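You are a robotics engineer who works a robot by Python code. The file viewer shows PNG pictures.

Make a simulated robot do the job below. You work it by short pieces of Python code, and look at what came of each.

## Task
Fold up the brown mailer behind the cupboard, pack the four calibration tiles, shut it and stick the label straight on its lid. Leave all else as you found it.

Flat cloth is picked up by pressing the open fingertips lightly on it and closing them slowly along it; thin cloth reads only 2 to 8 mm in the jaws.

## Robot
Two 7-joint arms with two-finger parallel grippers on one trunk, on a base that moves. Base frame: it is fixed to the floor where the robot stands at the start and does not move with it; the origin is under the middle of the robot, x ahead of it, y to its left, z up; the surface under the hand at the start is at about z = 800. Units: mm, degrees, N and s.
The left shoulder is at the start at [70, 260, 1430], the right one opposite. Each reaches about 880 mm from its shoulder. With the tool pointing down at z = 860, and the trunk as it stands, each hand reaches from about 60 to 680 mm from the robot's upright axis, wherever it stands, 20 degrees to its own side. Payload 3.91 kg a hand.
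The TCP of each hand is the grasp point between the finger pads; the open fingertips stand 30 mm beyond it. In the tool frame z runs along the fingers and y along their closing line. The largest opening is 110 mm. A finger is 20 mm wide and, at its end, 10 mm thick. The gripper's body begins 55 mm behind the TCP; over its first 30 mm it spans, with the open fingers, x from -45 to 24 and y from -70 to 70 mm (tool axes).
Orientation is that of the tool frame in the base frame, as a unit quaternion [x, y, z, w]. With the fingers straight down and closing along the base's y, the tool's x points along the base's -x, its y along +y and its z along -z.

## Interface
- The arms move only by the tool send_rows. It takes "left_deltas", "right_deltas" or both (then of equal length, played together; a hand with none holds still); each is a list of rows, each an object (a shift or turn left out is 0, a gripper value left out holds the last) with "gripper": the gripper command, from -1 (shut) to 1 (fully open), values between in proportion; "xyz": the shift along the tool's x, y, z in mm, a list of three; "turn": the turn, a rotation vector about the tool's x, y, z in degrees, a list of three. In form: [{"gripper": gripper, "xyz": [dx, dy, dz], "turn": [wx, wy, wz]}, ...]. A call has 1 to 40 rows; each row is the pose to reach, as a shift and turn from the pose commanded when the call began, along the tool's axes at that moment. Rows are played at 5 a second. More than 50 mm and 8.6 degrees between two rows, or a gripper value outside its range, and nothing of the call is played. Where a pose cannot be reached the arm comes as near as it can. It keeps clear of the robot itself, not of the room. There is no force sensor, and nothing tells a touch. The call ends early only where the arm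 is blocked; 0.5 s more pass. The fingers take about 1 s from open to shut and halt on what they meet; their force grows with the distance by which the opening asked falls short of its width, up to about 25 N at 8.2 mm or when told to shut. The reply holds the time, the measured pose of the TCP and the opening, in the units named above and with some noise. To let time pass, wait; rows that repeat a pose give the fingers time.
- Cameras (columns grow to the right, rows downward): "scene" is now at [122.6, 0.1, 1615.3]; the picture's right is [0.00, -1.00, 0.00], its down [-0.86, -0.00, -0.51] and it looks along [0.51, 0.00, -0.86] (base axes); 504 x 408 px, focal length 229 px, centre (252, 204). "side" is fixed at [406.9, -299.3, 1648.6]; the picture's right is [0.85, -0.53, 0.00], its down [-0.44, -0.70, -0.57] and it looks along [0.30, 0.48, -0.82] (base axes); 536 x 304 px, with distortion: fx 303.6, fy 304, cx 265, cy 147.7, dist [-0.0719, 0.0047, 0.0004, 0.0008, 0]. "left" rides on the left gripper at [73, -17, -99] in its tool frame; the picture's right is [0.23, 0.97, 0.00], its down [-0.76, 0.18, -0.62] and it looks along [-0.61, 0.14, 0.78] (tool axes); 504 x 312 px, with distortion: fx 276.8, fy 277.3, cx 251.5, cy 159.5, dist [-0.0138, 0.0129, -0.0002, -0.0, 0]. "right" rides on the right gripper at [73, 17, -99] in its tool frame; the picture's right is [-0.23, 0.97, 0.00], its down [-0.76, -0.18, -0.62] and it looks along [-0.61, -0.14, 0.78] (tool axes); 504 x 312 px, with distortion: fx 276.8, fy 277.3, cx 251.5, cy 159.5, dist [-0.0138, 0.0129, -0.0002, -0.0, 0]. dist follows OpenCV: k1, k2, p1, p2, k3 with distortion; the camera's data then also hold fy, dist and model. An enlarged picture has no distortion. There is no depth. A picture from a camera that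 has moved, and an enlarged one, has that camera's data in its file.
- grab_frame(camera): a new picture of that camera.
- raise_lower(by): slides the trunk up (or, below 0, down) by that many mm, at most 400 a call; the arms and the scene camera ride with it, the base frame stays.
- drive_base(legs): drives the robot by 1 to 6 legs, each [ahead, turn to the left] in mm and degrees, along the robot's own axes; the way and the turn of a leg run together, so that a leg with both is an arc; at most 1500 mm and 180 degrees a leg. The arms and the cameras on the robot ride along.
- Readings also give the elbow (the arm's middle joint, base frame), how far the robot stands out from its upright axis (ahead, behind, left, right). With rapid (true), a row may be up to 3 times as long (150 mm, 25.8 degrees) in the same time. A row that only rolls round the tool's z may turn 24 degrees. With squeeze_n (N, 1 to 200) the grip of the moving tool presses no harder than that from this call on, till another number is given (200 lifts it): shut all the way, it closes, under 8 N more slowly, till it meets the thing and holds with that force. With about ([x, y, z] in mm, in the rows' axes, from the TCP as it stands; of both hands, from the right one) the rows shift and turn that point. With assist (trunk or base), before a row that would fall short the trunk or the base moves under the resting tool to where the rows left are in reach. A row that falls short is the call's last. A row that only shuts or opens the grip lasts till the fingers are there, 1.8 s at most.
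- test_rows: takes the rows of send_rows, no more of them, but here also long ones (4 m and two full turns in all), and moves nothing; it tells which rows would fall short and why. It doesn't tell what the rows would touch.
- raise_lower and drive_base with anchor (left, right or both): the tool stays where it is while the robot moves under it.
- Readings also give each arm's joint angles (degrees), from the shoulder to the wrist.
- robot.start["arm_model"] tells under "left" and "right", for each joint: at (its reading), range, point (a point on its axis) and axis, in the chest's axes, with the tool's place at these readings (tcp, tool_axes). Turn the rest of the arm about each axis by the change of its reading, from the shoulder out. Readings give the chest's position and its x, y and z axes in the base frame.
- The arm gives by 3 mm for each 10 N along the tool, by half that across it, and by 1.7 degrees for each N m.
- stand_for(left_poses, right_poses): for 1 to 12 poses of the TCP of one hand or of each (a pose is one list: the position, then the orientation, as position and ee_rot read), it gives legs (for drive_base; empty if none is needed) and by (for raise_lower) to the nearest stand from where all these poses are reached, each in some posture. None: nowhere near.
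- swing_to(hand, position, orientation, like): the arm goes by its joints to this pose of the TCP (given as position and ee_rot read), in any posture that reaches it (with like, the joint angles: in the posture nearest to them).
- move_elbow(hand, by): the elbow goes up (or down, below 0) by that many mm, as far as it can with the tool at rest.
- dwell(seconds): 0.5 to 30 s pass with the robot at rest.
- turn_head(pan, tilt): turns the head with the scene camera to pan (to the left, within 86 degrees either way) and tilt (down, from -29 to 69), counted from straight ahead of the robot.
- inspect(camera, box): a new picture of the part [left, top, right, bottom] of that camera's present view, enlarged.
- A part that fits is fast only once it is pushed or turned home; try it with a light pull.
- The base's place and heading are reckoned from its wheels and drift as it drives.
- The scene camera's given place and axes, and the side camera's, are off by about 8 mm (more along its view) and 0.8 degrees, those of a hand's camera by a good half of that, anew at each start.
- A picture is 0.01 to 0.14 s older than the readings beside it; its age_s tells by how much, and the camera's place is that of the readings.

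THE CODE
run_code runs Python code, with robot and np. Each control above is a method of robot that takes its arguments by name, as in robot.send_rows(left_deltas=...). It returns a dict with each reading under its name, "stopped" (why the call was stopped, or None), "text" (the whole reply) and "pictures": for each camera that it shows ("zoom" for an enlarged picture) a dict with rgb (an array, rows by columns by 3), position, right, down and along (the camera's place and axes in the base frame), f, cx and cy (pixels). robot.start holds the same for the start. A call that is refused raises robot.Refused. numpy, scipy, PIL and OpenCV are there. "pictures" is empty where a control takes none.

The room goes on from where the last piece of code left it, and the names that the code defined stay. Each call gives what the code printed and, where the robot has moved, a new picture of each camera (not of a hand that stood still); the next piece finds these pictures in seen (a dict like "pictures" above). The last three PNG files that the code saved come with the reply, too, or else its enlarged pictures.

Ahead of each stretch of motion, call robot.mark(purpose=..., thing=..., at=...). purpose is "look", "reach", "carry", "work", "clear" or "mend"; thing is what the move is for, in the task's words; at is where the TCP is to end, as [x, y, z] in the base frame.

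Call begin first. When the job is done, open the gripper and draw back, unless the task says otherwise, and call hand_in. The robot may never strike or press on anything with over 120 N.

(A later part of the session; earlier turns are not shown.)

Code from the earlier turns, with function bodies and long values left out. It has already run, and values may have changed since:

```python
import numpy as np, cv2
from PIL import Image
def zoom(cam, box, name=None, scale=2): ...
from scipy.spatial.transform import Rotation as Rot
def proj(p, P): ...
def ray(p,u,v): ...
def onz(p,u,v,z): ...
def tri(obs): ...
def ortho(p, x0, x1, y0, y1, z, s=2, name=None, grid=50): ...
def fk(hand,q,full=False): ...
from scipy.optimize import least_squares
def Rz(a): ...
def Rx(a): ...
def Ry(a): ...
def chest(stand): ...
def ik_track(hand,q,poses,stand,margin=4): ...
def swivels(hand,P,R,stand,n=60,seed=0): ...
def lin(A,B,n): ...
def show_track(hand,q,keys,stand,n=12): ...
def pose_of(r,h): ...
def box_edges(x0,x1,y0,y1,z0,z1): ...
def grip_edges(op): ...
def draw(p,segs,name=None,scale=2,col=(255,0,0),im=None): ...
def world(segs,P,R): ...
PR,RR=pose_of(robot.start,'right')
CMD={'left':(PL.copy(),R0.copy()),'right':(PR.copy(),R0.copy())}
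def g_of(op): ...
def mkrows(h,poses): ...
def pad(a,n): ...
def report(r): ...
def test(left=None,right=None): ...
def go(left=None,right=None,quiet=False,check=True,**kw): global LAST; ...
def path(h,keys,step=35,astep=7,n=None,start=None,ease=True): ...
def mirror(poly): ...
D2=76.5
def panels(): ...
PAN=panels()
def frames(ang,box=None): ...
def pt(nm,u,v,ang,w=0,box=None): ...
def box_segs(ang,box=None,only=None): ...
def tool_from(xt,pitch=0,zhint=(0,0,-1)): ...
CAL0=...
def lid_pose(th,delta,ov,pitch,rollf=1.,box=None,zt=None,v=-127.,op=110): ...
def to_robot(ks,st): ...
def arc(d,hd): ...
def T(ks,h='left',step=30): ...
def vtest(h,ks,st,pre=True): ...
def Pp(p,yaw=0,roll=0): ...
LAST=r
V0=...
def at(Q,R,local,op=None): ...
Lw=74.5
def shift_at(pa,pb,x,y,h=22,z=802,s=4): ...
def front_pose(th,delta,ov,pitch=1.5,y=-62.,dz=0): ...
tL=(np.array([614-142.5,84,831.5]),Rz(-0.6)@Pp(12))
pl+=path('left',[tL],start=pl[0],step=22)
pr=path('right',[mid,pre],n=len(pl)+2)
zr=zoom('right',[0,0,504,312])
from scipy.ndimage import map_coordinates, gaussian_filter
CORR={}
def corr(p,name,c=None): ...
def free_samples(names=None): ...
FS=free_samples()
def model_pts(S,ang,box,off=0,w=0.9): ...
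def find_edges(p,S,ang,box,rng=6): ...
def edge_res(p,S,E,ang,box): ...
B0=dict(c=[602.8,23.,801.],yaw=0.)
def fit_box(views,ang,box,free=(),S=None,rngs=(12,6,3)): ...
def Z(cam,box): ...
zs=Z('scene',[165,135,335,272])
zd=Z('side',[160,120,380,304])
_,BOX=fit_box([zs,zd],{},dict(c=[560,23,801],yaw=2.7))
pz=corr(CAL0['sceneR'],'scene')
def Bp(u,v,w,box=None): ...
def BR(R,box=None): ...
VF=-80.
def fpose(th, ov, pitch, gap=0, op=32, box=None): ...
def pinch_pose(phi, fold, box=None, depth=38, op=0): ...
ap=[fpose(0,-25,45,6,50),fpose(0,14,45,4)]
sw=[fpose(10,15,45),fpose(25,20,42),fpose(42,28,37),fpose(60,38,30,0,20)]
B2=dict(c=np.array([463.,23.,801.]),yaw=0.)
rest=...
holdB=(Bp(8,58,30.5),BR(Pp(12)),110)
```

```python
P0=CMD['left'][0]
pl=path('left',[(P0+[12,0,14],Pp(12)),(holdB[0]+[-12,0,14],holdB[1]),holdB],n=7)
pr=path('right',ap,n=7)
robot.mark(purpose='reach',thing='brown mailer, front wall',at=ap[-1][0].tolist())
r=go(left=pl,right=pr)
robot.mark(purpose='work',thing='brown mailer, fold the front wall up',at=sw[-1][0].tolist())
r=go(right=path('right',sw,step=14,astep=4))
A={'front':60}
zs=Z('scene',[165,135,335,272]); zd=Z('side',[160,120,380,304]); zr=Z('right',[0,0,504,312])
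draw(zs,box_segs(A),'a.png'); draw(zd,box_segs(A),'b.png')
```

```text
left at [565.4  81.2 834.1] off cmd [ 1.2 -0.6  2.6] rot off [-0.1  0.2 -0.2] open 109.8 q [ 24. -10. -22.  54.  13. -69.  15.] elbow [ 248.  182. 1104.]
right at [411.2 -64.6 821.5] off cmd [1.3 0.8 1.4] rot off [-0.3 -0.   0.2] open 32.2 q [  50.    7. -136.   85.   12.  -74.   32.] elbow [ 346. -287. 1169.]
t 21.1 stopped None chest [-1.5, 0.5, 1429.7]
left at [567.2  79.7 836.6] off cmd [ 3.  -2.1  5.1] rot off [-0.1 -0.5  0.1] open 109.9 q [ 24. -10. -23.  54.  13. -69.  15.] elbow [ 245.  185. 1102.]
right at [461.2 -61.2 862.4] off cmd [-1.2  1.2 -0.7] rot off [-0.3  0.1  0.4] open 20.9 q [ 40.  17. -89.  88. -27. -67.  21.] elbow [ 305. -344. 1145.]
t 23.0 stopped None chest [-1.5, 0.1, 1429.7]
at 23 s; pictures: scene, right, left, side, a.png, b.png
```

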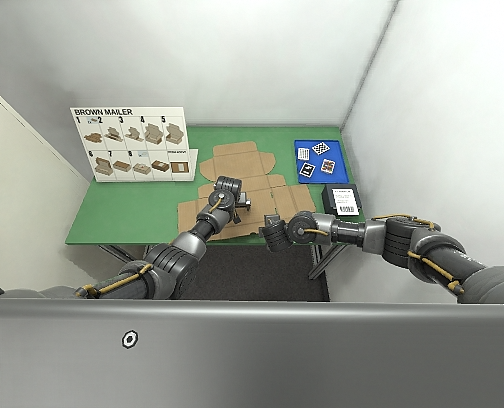

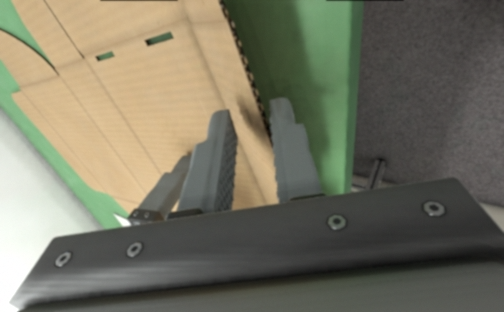

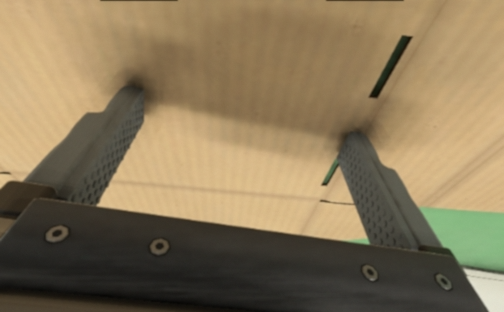

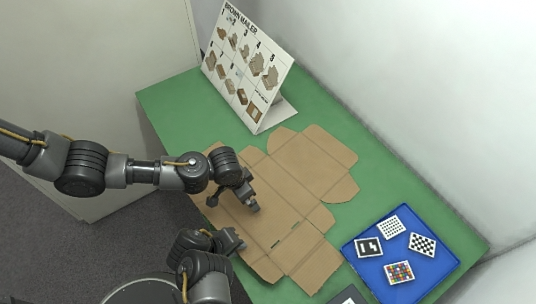

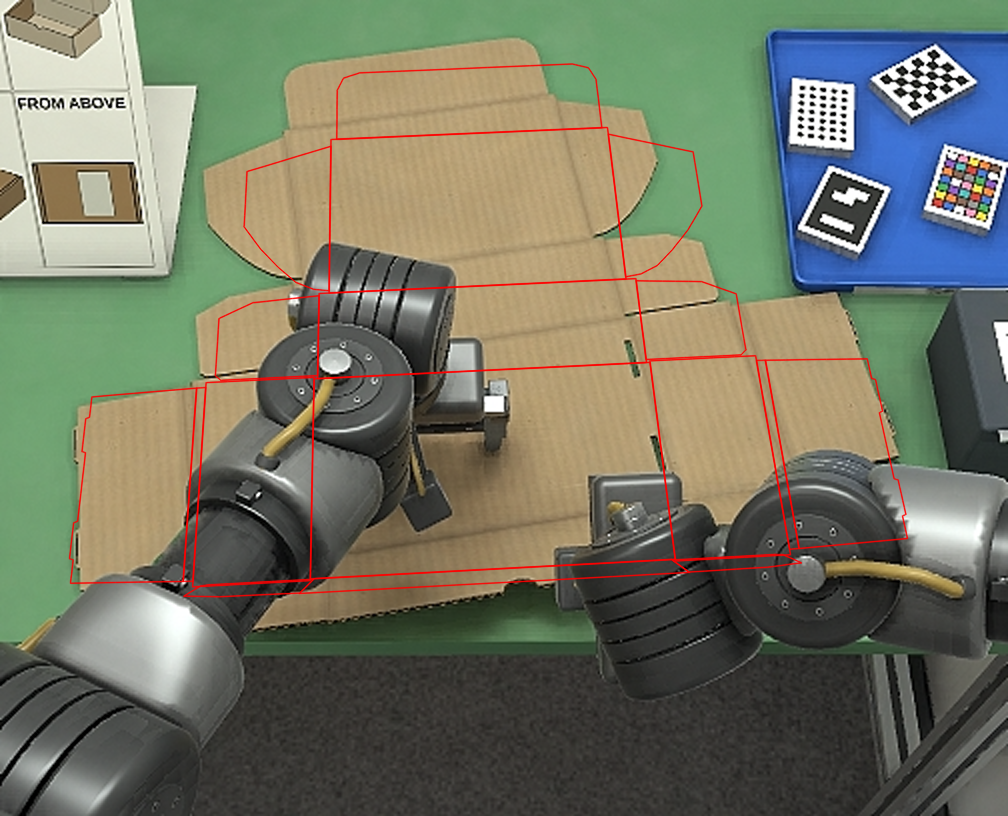

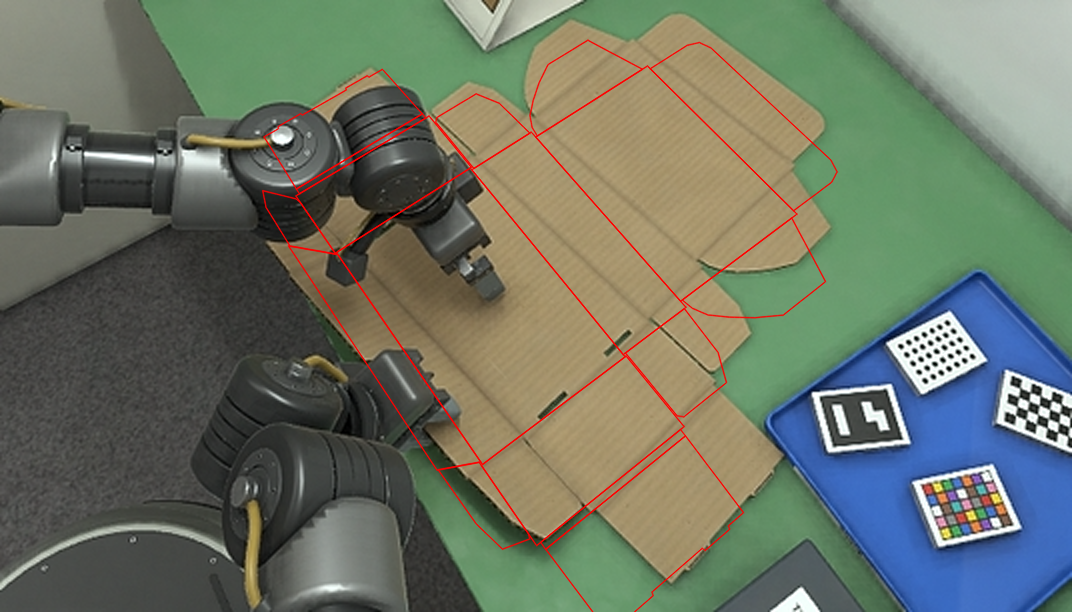

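```python
Sflat=[s for s in FS if s[0] not in ('front','fearL','fearR')]
_,BOX=fit_box([zs,zd],{},dict(c=[580,28,801],yaw=10.5),S=Sflat)
for a in (30,35,40):
    print(a, pt('front',-151,-60,{'front':a}).round(1))
A={'front':35}
draw(zs,box_segs(A),'a.png'); draw(zd,box_segs(A),'b.png'); draw(zr,box_segs(A),'c.png')
print('tray shift',shift_at(corr(V0['tray'],'scene'),Z('scene',[290,135,355,190]),712,-212,h=16,z=812), shift_at(corr(V0['tray'],'scene'),Z('scene',[290,135,355,190]),945,-405,h=16,z=812))
```

```text
fit [585.25  27.02  10.26] [182, 98] med 0.46
30 [457.2 -57.1 838.2]
35 [460.6 -56.5 843.7]
40 [464.5 -55.8 848.9]
tray shift [7.28 2.09 0.98] [ 3.69 -2.08  0.99]
at 23 s; pictures: a.png, b.png, c.png
```

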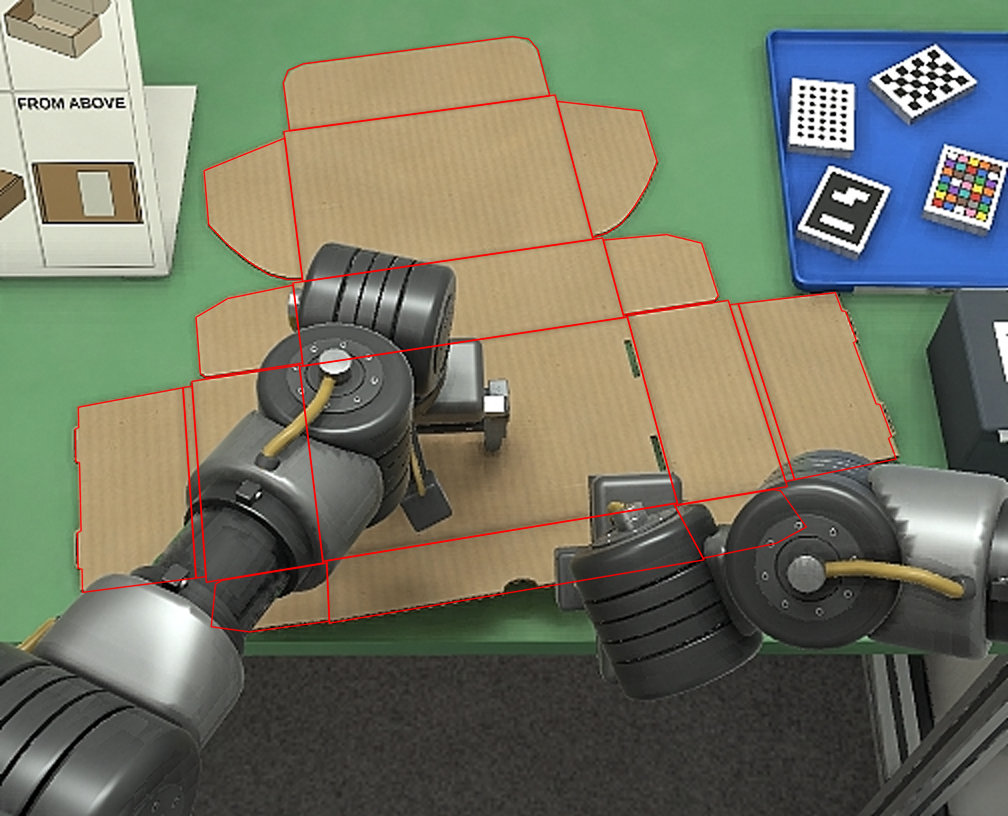

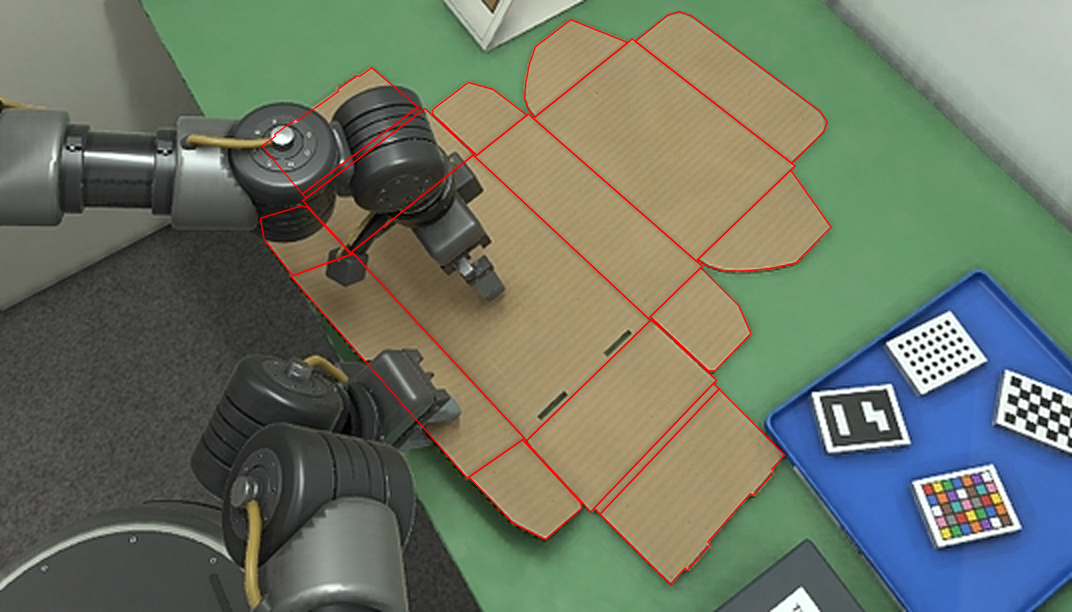

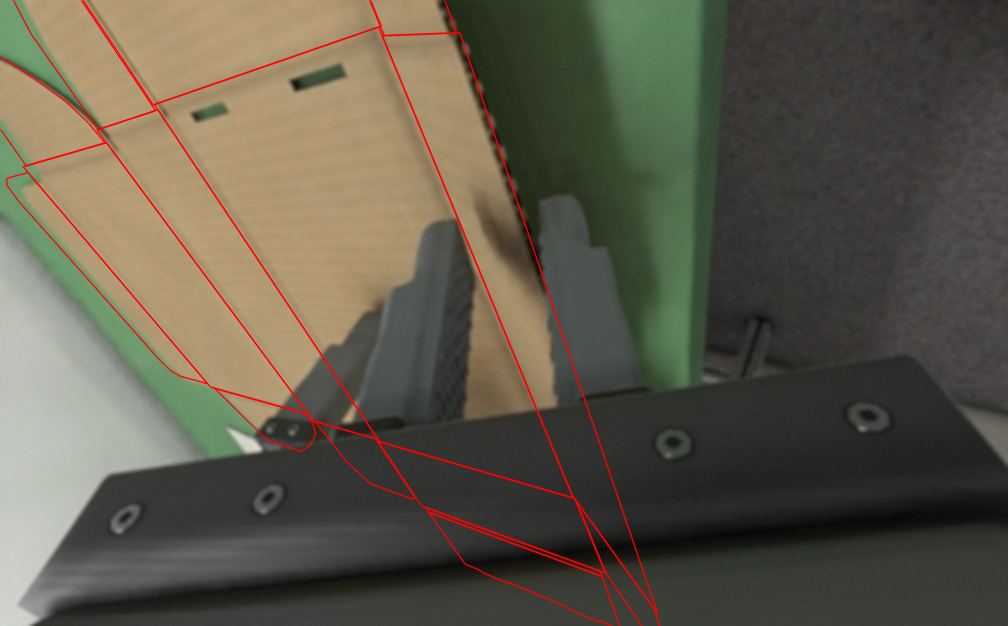

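```python
def toB(P,box=None):
    box=box or BOX; return Rz(-box['yaw'])@(np.asarray(P,float)-box['c'])
P,R=pose_of(LAST,'right'); 
for ov in (0,10,14,18):
    q=toB(P+R@[0,10.4,30-ov]); print(ov,q.round(1),'r',np.hypot(q[0]+D2,q[2]).round(1),'th',np.degrees(np.arctan2(q[2],-(q[0]+D2))).round(1))
VF=float(toB(P+R@[0,10.4,16])[1])
def fpose(th,ov,pitch,op=30,yaw=None,L=Lw):
    t=np.radians(th); R=Rz(BOX['yaw'] if yaw is None else yaw)@Pp(pitch,90)
    return at(Bp(-D2-L*np.cos(t),VF,L*np.sin(t)),R,[0,op/2+0.5,30-ov],op)
sw=[fpose(36,12,29,22,5),fpose(48,12,26,26,8),fpose(62,13,20),fpose(76,15,12),fpose(88,26,5),fpose(100,0,4,L=48),fpose(112,0,3,L=48)]
for k in sw: print(k[0].round(1))
holdB=(CMD['left'][0]+[0,0,-5],CMD['left'][1],110)
robot.mark(purpose='work',thing='brown mailer, fold the front wall up',at=sw[-1][0].tolist())
pr=path('right',sw,step=10,astep=4); cur=(CMD['right'][0],CMD['right'][1],20)
r=go(left=[holdB],right=[cur]+pr)
A={'front':112}
zs=Z('scene',[165,135,335,272]); zd=Z('side',[160,120,380,304]); zr=Z('right',[0,0,504,312])
draw(zs,box_segs(A),'a.png'); draw(zd,box_segs(A),'b.png'); draw(zr,box_segs(A),'c.png')
```

```text
0 [-131.9  -65.6   30.2] r 63.1 th 28.6
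10 [-136.9  -64.9   38.9] r 71.8 th 32.8
14 [-138.8  -64.7   42.3] r 75.4 th 34.2
18 [-140.8  -64.5   45.8] r 79.0 th 35.5
[463.5 -60.9 866.1]
[476.6 -58.6 878.5]
[495.7 -54.9 888.1]
[515.6 -51.3 891.2]
[533.8 -48.  880.8]
[542.9 -46.4 879.3]
[552.9 -44.6 876.3]
left at [566.5  81.4 834.1] off cmd [ 2.3 -0.4  7.6] rot off [-0.  -0.5  0.1] open 109.9 q [ 24. -10. -23.  53.  13. -68.  15.] elbow [ 248.  186. 1104.]
right at [550.2 -42.8 877.8] off cmd [-2.7  1.8  1.5] rot off [0.1 0.2 0.3] open 31.1 q [ 51.  -3. -62.  38. -65. -45.   9.] elbow [ 370. -212. 1201.]
t 26.2 stopped None chest [-1.6, -0.4, 1430.7]
at 26 s; pictures: scene, right, side, a.png, b.png, c.png
```

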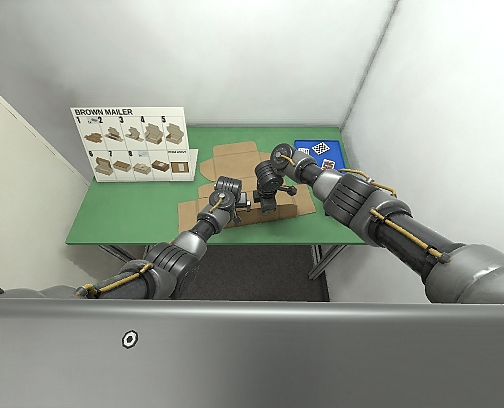

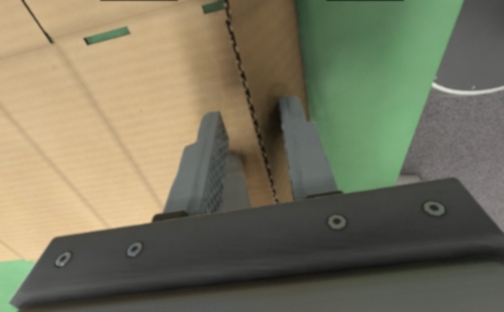

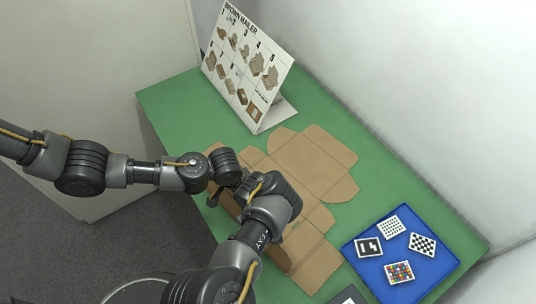

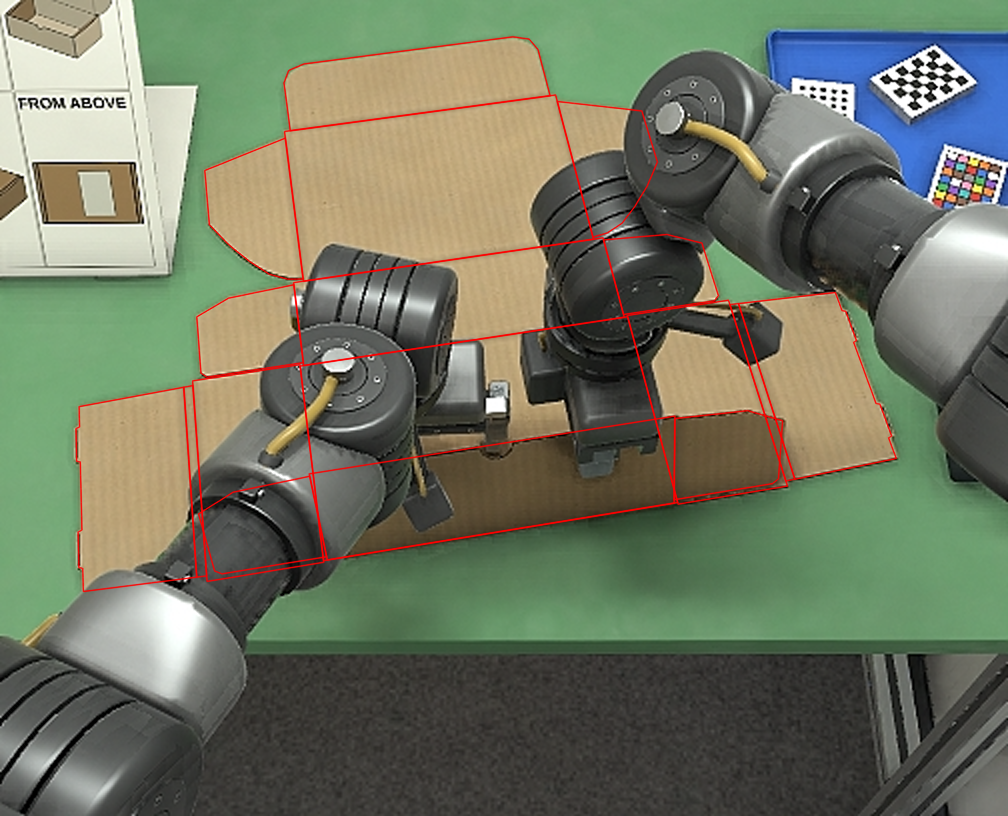

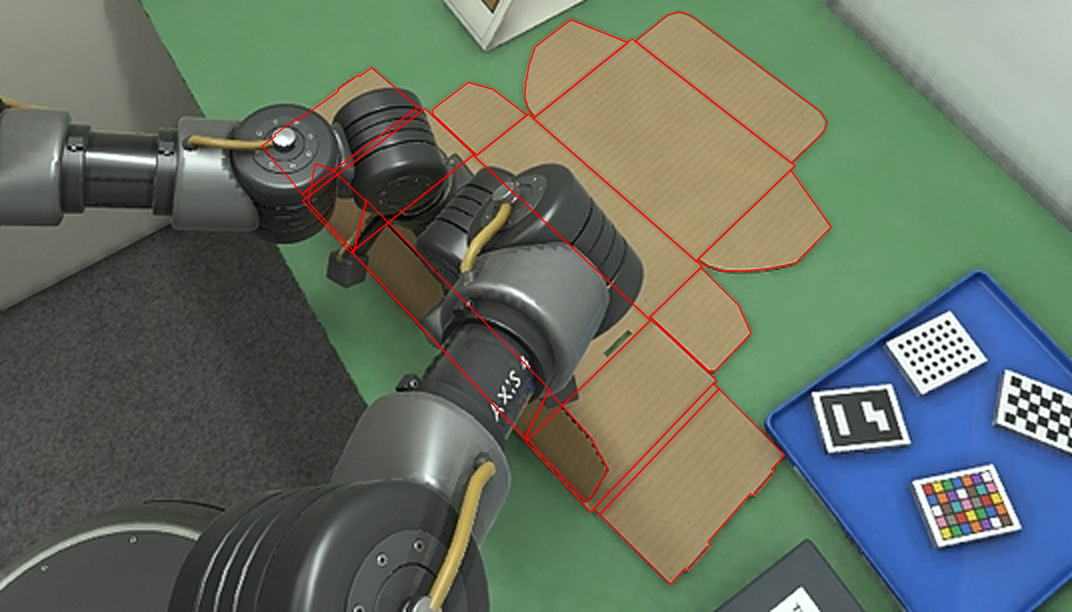

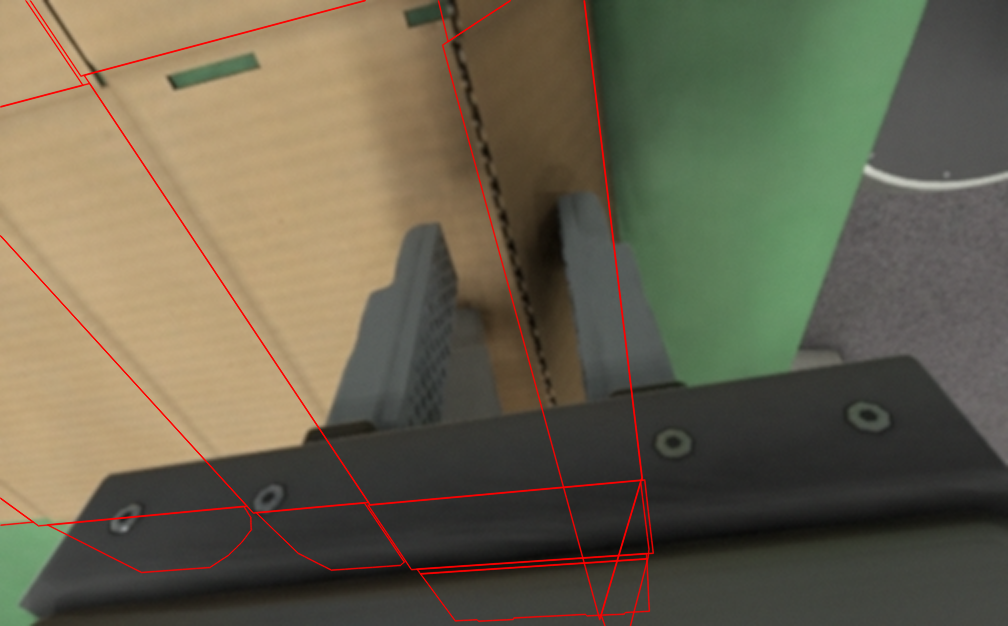

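```python
def pinch_pose(phi,fold,box=None,depth=38,op=0):
    a=np.radians(phi); el=np.radians(phi+fold)
    u=D2-2*D2*np.cos(a)-(Lw-depth+30)*np.cos(el); w=2*D2*np.sin(a)+(Lw-depth+30)*np.sin(el)
    return (Bp(u,VF,w,box),BR(Pp(90-phi-fold,90),box),op)
k=pinch_pose(0,86,op=30)
robot.mark(purpose='reach',thing='brown mailer, front wall (to pinch it)',at=k[0].tolist())
r=go(right=path('right',[k],n=3))
zs=Z('scene',[200,190,320,260]); zd=Z('side',[200,200,330,304]); zr=Z('right',[0,0,504,312])
def multi(p,name,variants,only,box=None):
    im=None
    for a,col in zip(variants,[(255,0,0),(0,255,255),(255,255,0),(255,0,255)]): im=draw(p,box_segs(a,box,only=only),col=col,im=im)
    Image.fromarray(im).save(name)
Vs=[{'front':a} for a in (80,90,100)]
multi(zs,'a.png',Vs,['front','fearR']); multi(zd,'b.png',Vs,['front','fearR']); multi(zr,'c.png',Vs,['front','fearR'])
```

```text
left at [566.6  81.4 834.1] off cmd [ 2.4 -0.4  7.6] rot off [-0.  -0.5  0.1] open 109.9 q [ 24. -10. -23.  54.  13. -68.  15.] elbow [ 248.  186. 1104.]
right at [516.9 -51.2 868.1] off cmd [-0.  -0.1  0.8] rot off [-0.2  0.1  0.3] open 30.4 q [ 46.   2. -62.  52. -68. -49.  16.] elbow [ 353. -244. 1174.]
t 27.8 stopped None chest [-1.4, -0.6, 1430.7]
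at 28 s; pictures: scene, right, side, a.png, b.png, c.png
```

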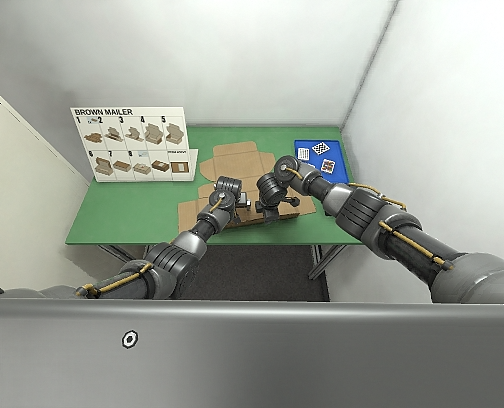

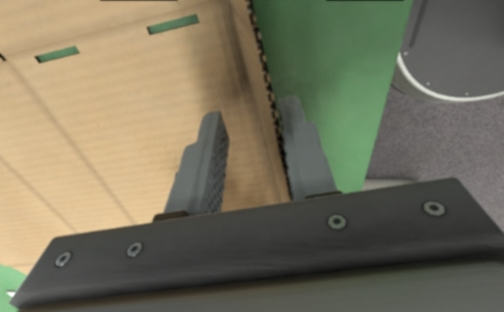

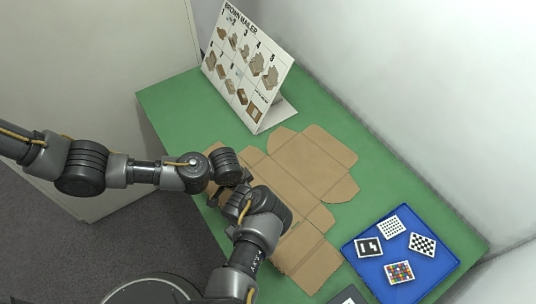

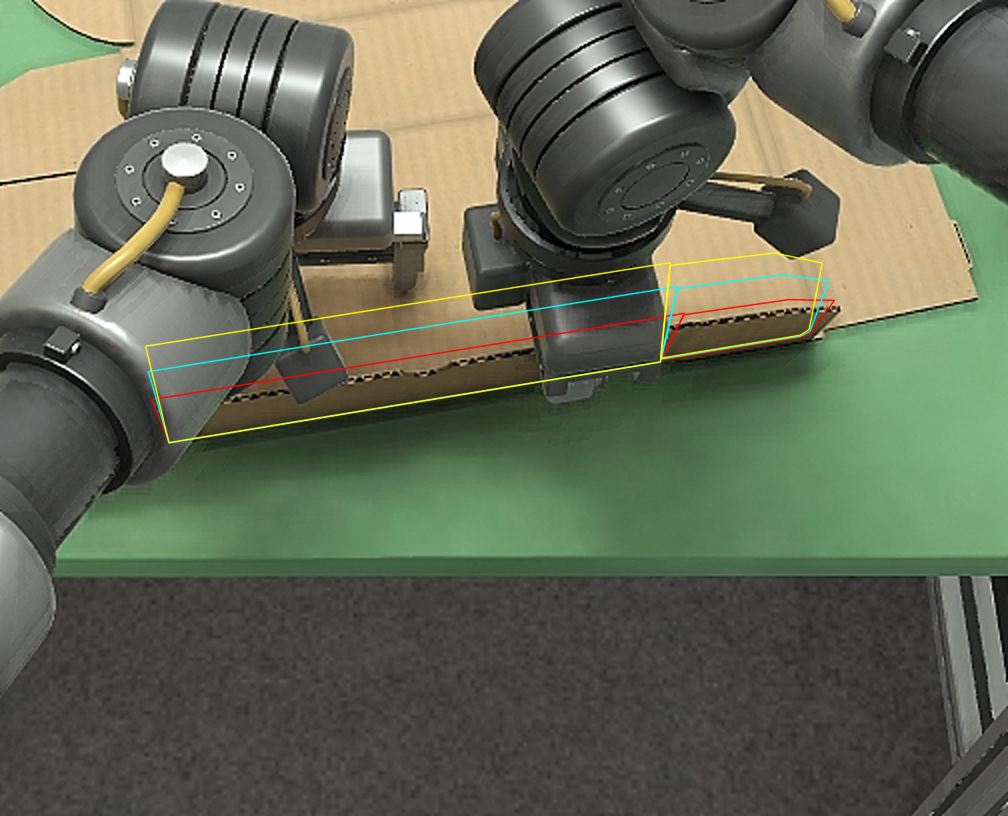

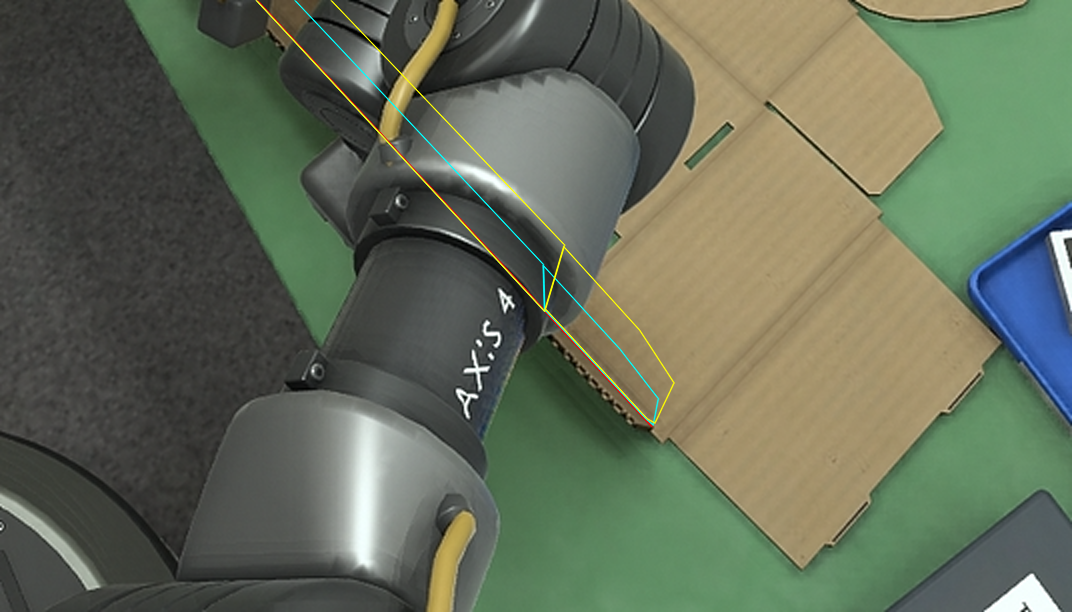

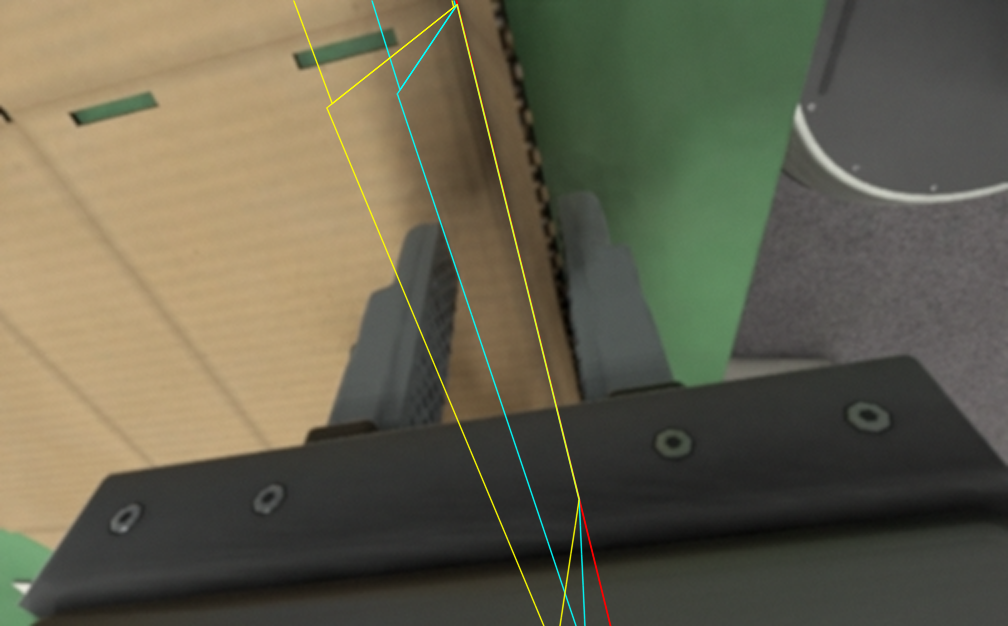

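```python
robot.mark(purpose='look',thing='brown mailer, spring-back of the front wall',at=CMD['right'][0].tolist())
r=go(right=[(CMD['right'][0],CMD['right'][1],80)])
zs=Z('scene',[200,190,320,260]); zd=Z('side',[200,200,330,304]); zr=Z('right',[0,0,504,312])
Vs=[{'front':a} for a in (55,65,75)]
multi(zs,'a.png',Vs,['front','fearR']); multi(zr,'c.png',Vs,['front','fearR'])
```

```text
left at [566.6  81.4 834.1] off cmd [ 2.4 -0.4  7.6] rot off [-0.  -0.4  0.1] open 109.9 q [ 24. -10. -23.  54.  13. -68.  15.] elbow [ 248.  186. 1104.]
right at [516.9 -52.4 867.3] off cmd [-0.  -1.3 -0. ] rot off [-0.1  0.  -0.2] open 79.5 q [ 46.   2. -62.  52. -68. -49.  16.] elbow [ 353. -244. 1174.]
t 28.8 stopped None chest [-1.1, -0.6, 1430.7]
at 29 s; pictures: scene, right, side, a.png, c.png
```

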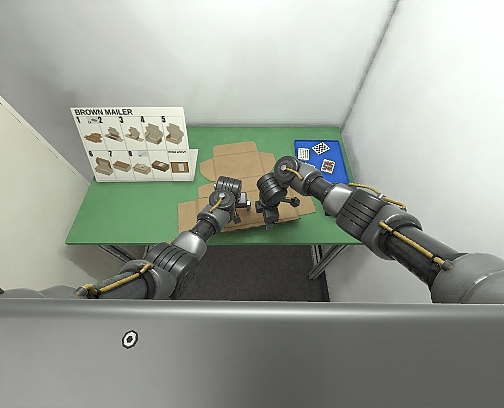

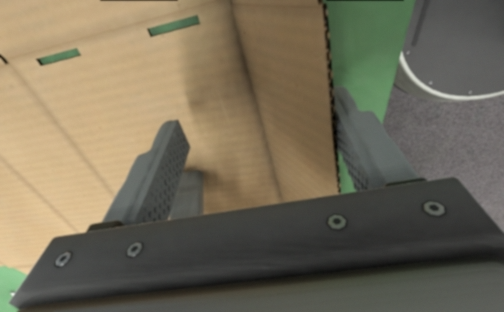

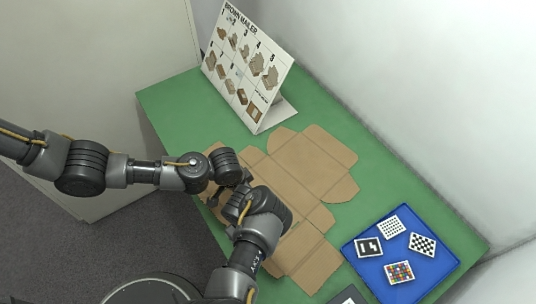

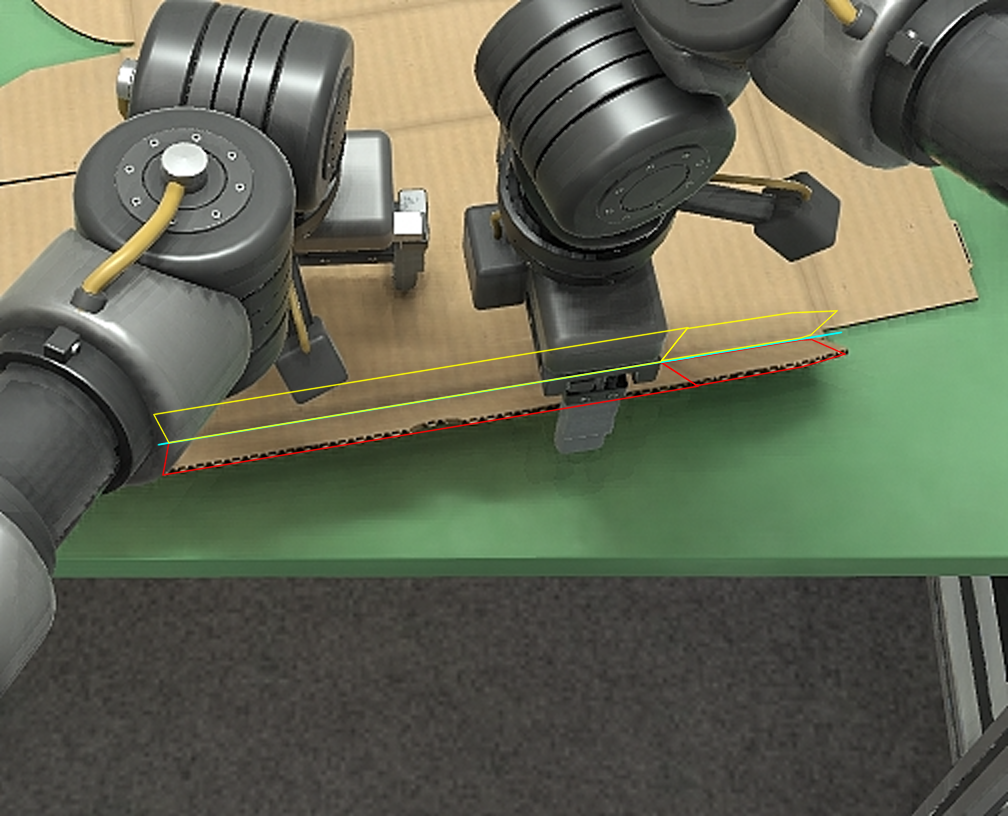

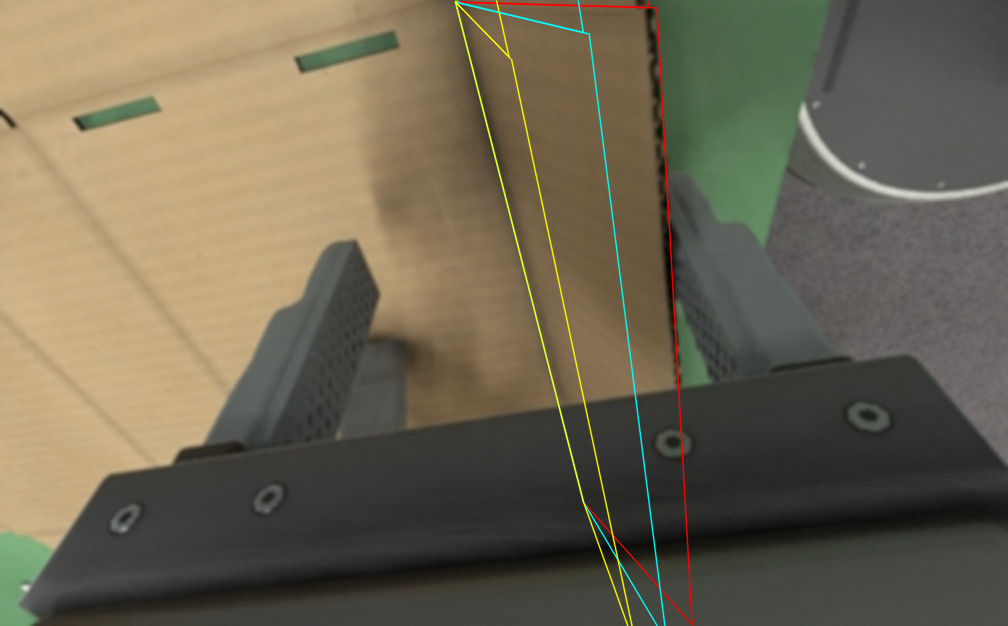

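```python
hold2=(Bp(43,52,26.5),Rz(8)@Pp(13),110)
P0=CMD['left'][0]
pl=path('left',[(P0+[6,1,17],Rz(4)@Pp(12)),(hold2[0]+[-6,-1,17],hold2[1]),hold2],n=6)
sw=[fpose(66,24,10,60),fpose(85,24,8,44),fpose(105,0,8,44,L=52),fpose(122,0,10,44,L=52),fpose(137,0,12,44,L=52),fpose(150,0,12,44,L=52)]
back=[fpose(130,0,11,44,L=53),fpose(105,0,8,50,L=53),(pinch_pose(0,86)[0],pinch_pose(0,86)[1],60)]
print(test(left=pl,right=sw+back))
robot.mark(purpose='reach',thing='brown mailer, base (to hold it down)',at=hold2[0].tolist())
r=go(left=pl)
robot.mark(purpose='work',thing='brown mailer, crease the front wall',at=sw[-1][0].tolist())
r=go(right=path('right',sw,step=12,astep=4))
zs=Z('scene',[200,190,320,260]); zr=Z('right',[0,0,504,312])
Vs=[{'front':a} for a in (140,150)]
multi(zs,'a.png',Vs,['front','fearR','base']); multi(zr,'c.png',Vs,['front','fearR'])
```

```text
every row is in reach
left at [618.8  84.5 833.7] off cmd [ 0.5 -1.4  6.2] rot off [ 0.  -0.1 -0.1] open 109.8 q [ 37. -13. -18.  31.  11. -58.  20.] elbow [ 315.  168. 1155.]
right at [516.3 -52.9 866.8] off cmd [-0.6 -1.8 -0.5] rot off [-0.1 -0.2 -0.2] open 79.4 q [ 46.   2. -62.  52. -68. -49.  16.] elbow [ 353. -244. 1174.]
t 30.5 stopped None chest [-1.8, -0.8, 1430.9]
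left at [619.1  85.9 834.3] off cmd [0.8 0.  6.8] rot off [ 0.1 -0.3 -0.1] open 109.9 q [ 37. -13. -18.  31.  11. -58.  20.] elbow [ 315.  168. 1155.]
right at [579.3 -38.5 866.9] off cmd [-2.   0.9  5.9] rot off [-0.5  0.8  0.4] open 45.8 q [ 50.  -2. -66.  39. -52. -43.   3.] elbow [ 367. -215. 1196.]
t 32.7 stopped None chest [-3.5, -0.0, 1430.2]
at 33 s; pictures: scene, right, left, side, a.png, c.png
```

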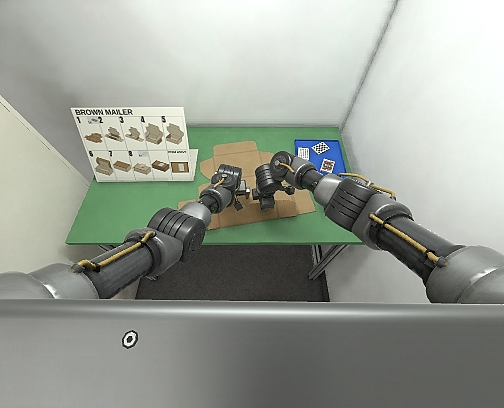

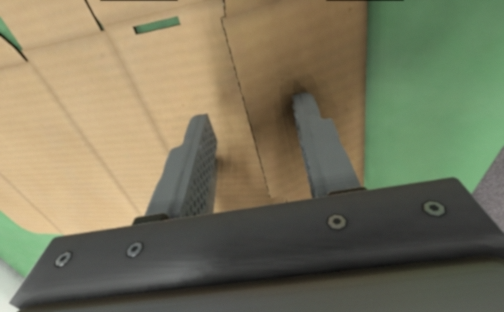

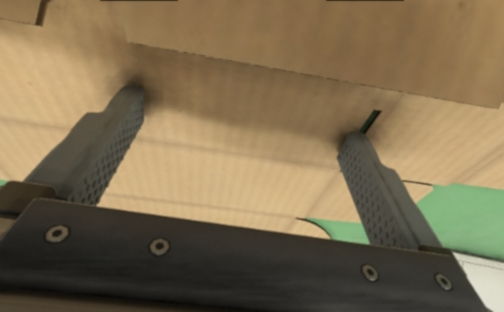

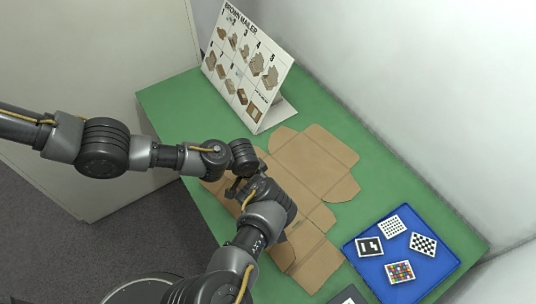

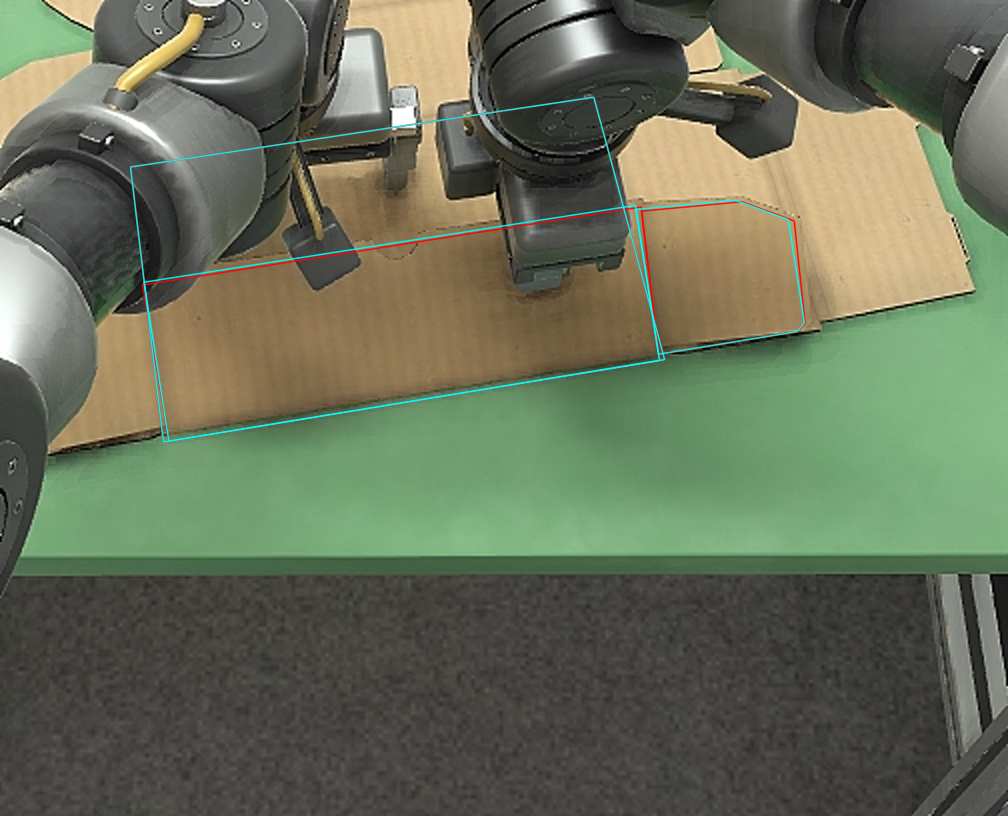

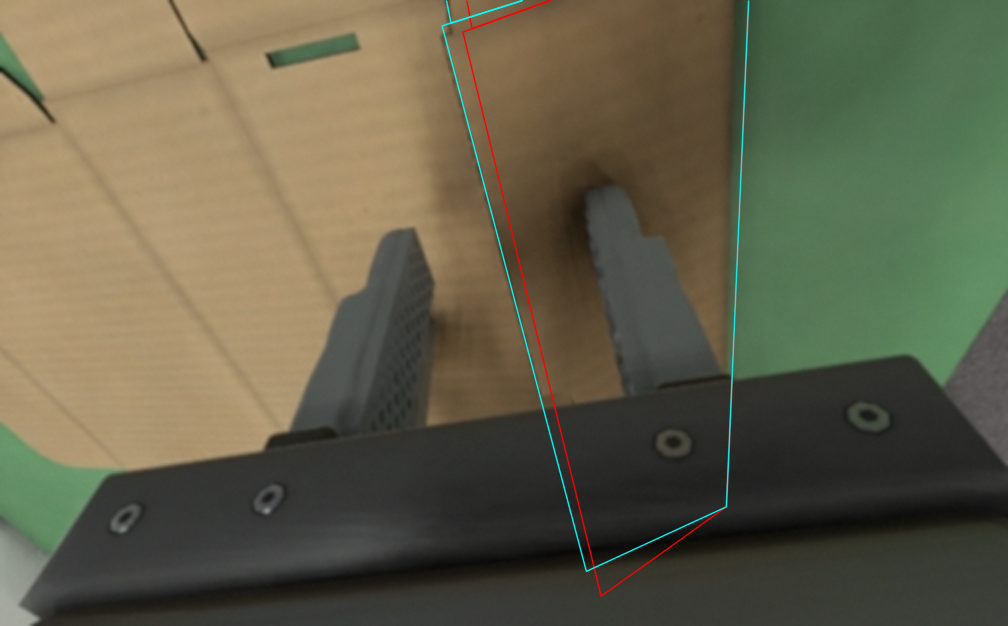

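```python
print('tip',toB(pose_of(LAST,'right')[0]+pose_of(LAST,'right')[1]@[0,22.9,30]).round(1))
robot.mark(purpose='reach',thing='brown mailer, front wall (to pinch it)',at=back[-1][0].tolist())
r=go(right=path('right',back,step=20))
zs=Z('scene',[165,135,335,272]); zd=Z('side',[160,120,380,304]); zr=Z('right',[0,0,504,312])
_,BOX=fit_box([zs,zd],{},BOX,S=Sflat,rngs=(6,3))
zs=Z('scene',[200,190,320,260])
Vs=[{'front':a} for a in (65,75,85)]
multi(zs,'a.png',Vs,['front','fearR']); multi(zr,'c.png',Vs,['front','fearR'])
```

```text
tip [-34.2 -63.7  32. ]
left at [619.4  86.  834.1] off cmd [1.1 0.1 6.6] rot off [ 0.   0.1 -0.1] open 109.9 q [ 37. -13. -18.  31.  11. -58.  20.] elbow [ 315.  168. 1155.]
right at [516.7 -50.4 868.9] off cmd [-0.2  0.7  1.6] rot off [ 0.2 -0.2 -0.1] open 59.9 q [ 45.   2. -62.  52. -68. -50.  16.] elbow [ 350. -242. 1176.]
t 34.9 stopped None chest [-1.8, -1.2, 1429.0]
fit [589.62  27.44  10.06] [132, 98] med 0.32
at 35 s; pictures: scene, right, side, a.png, c.png
```

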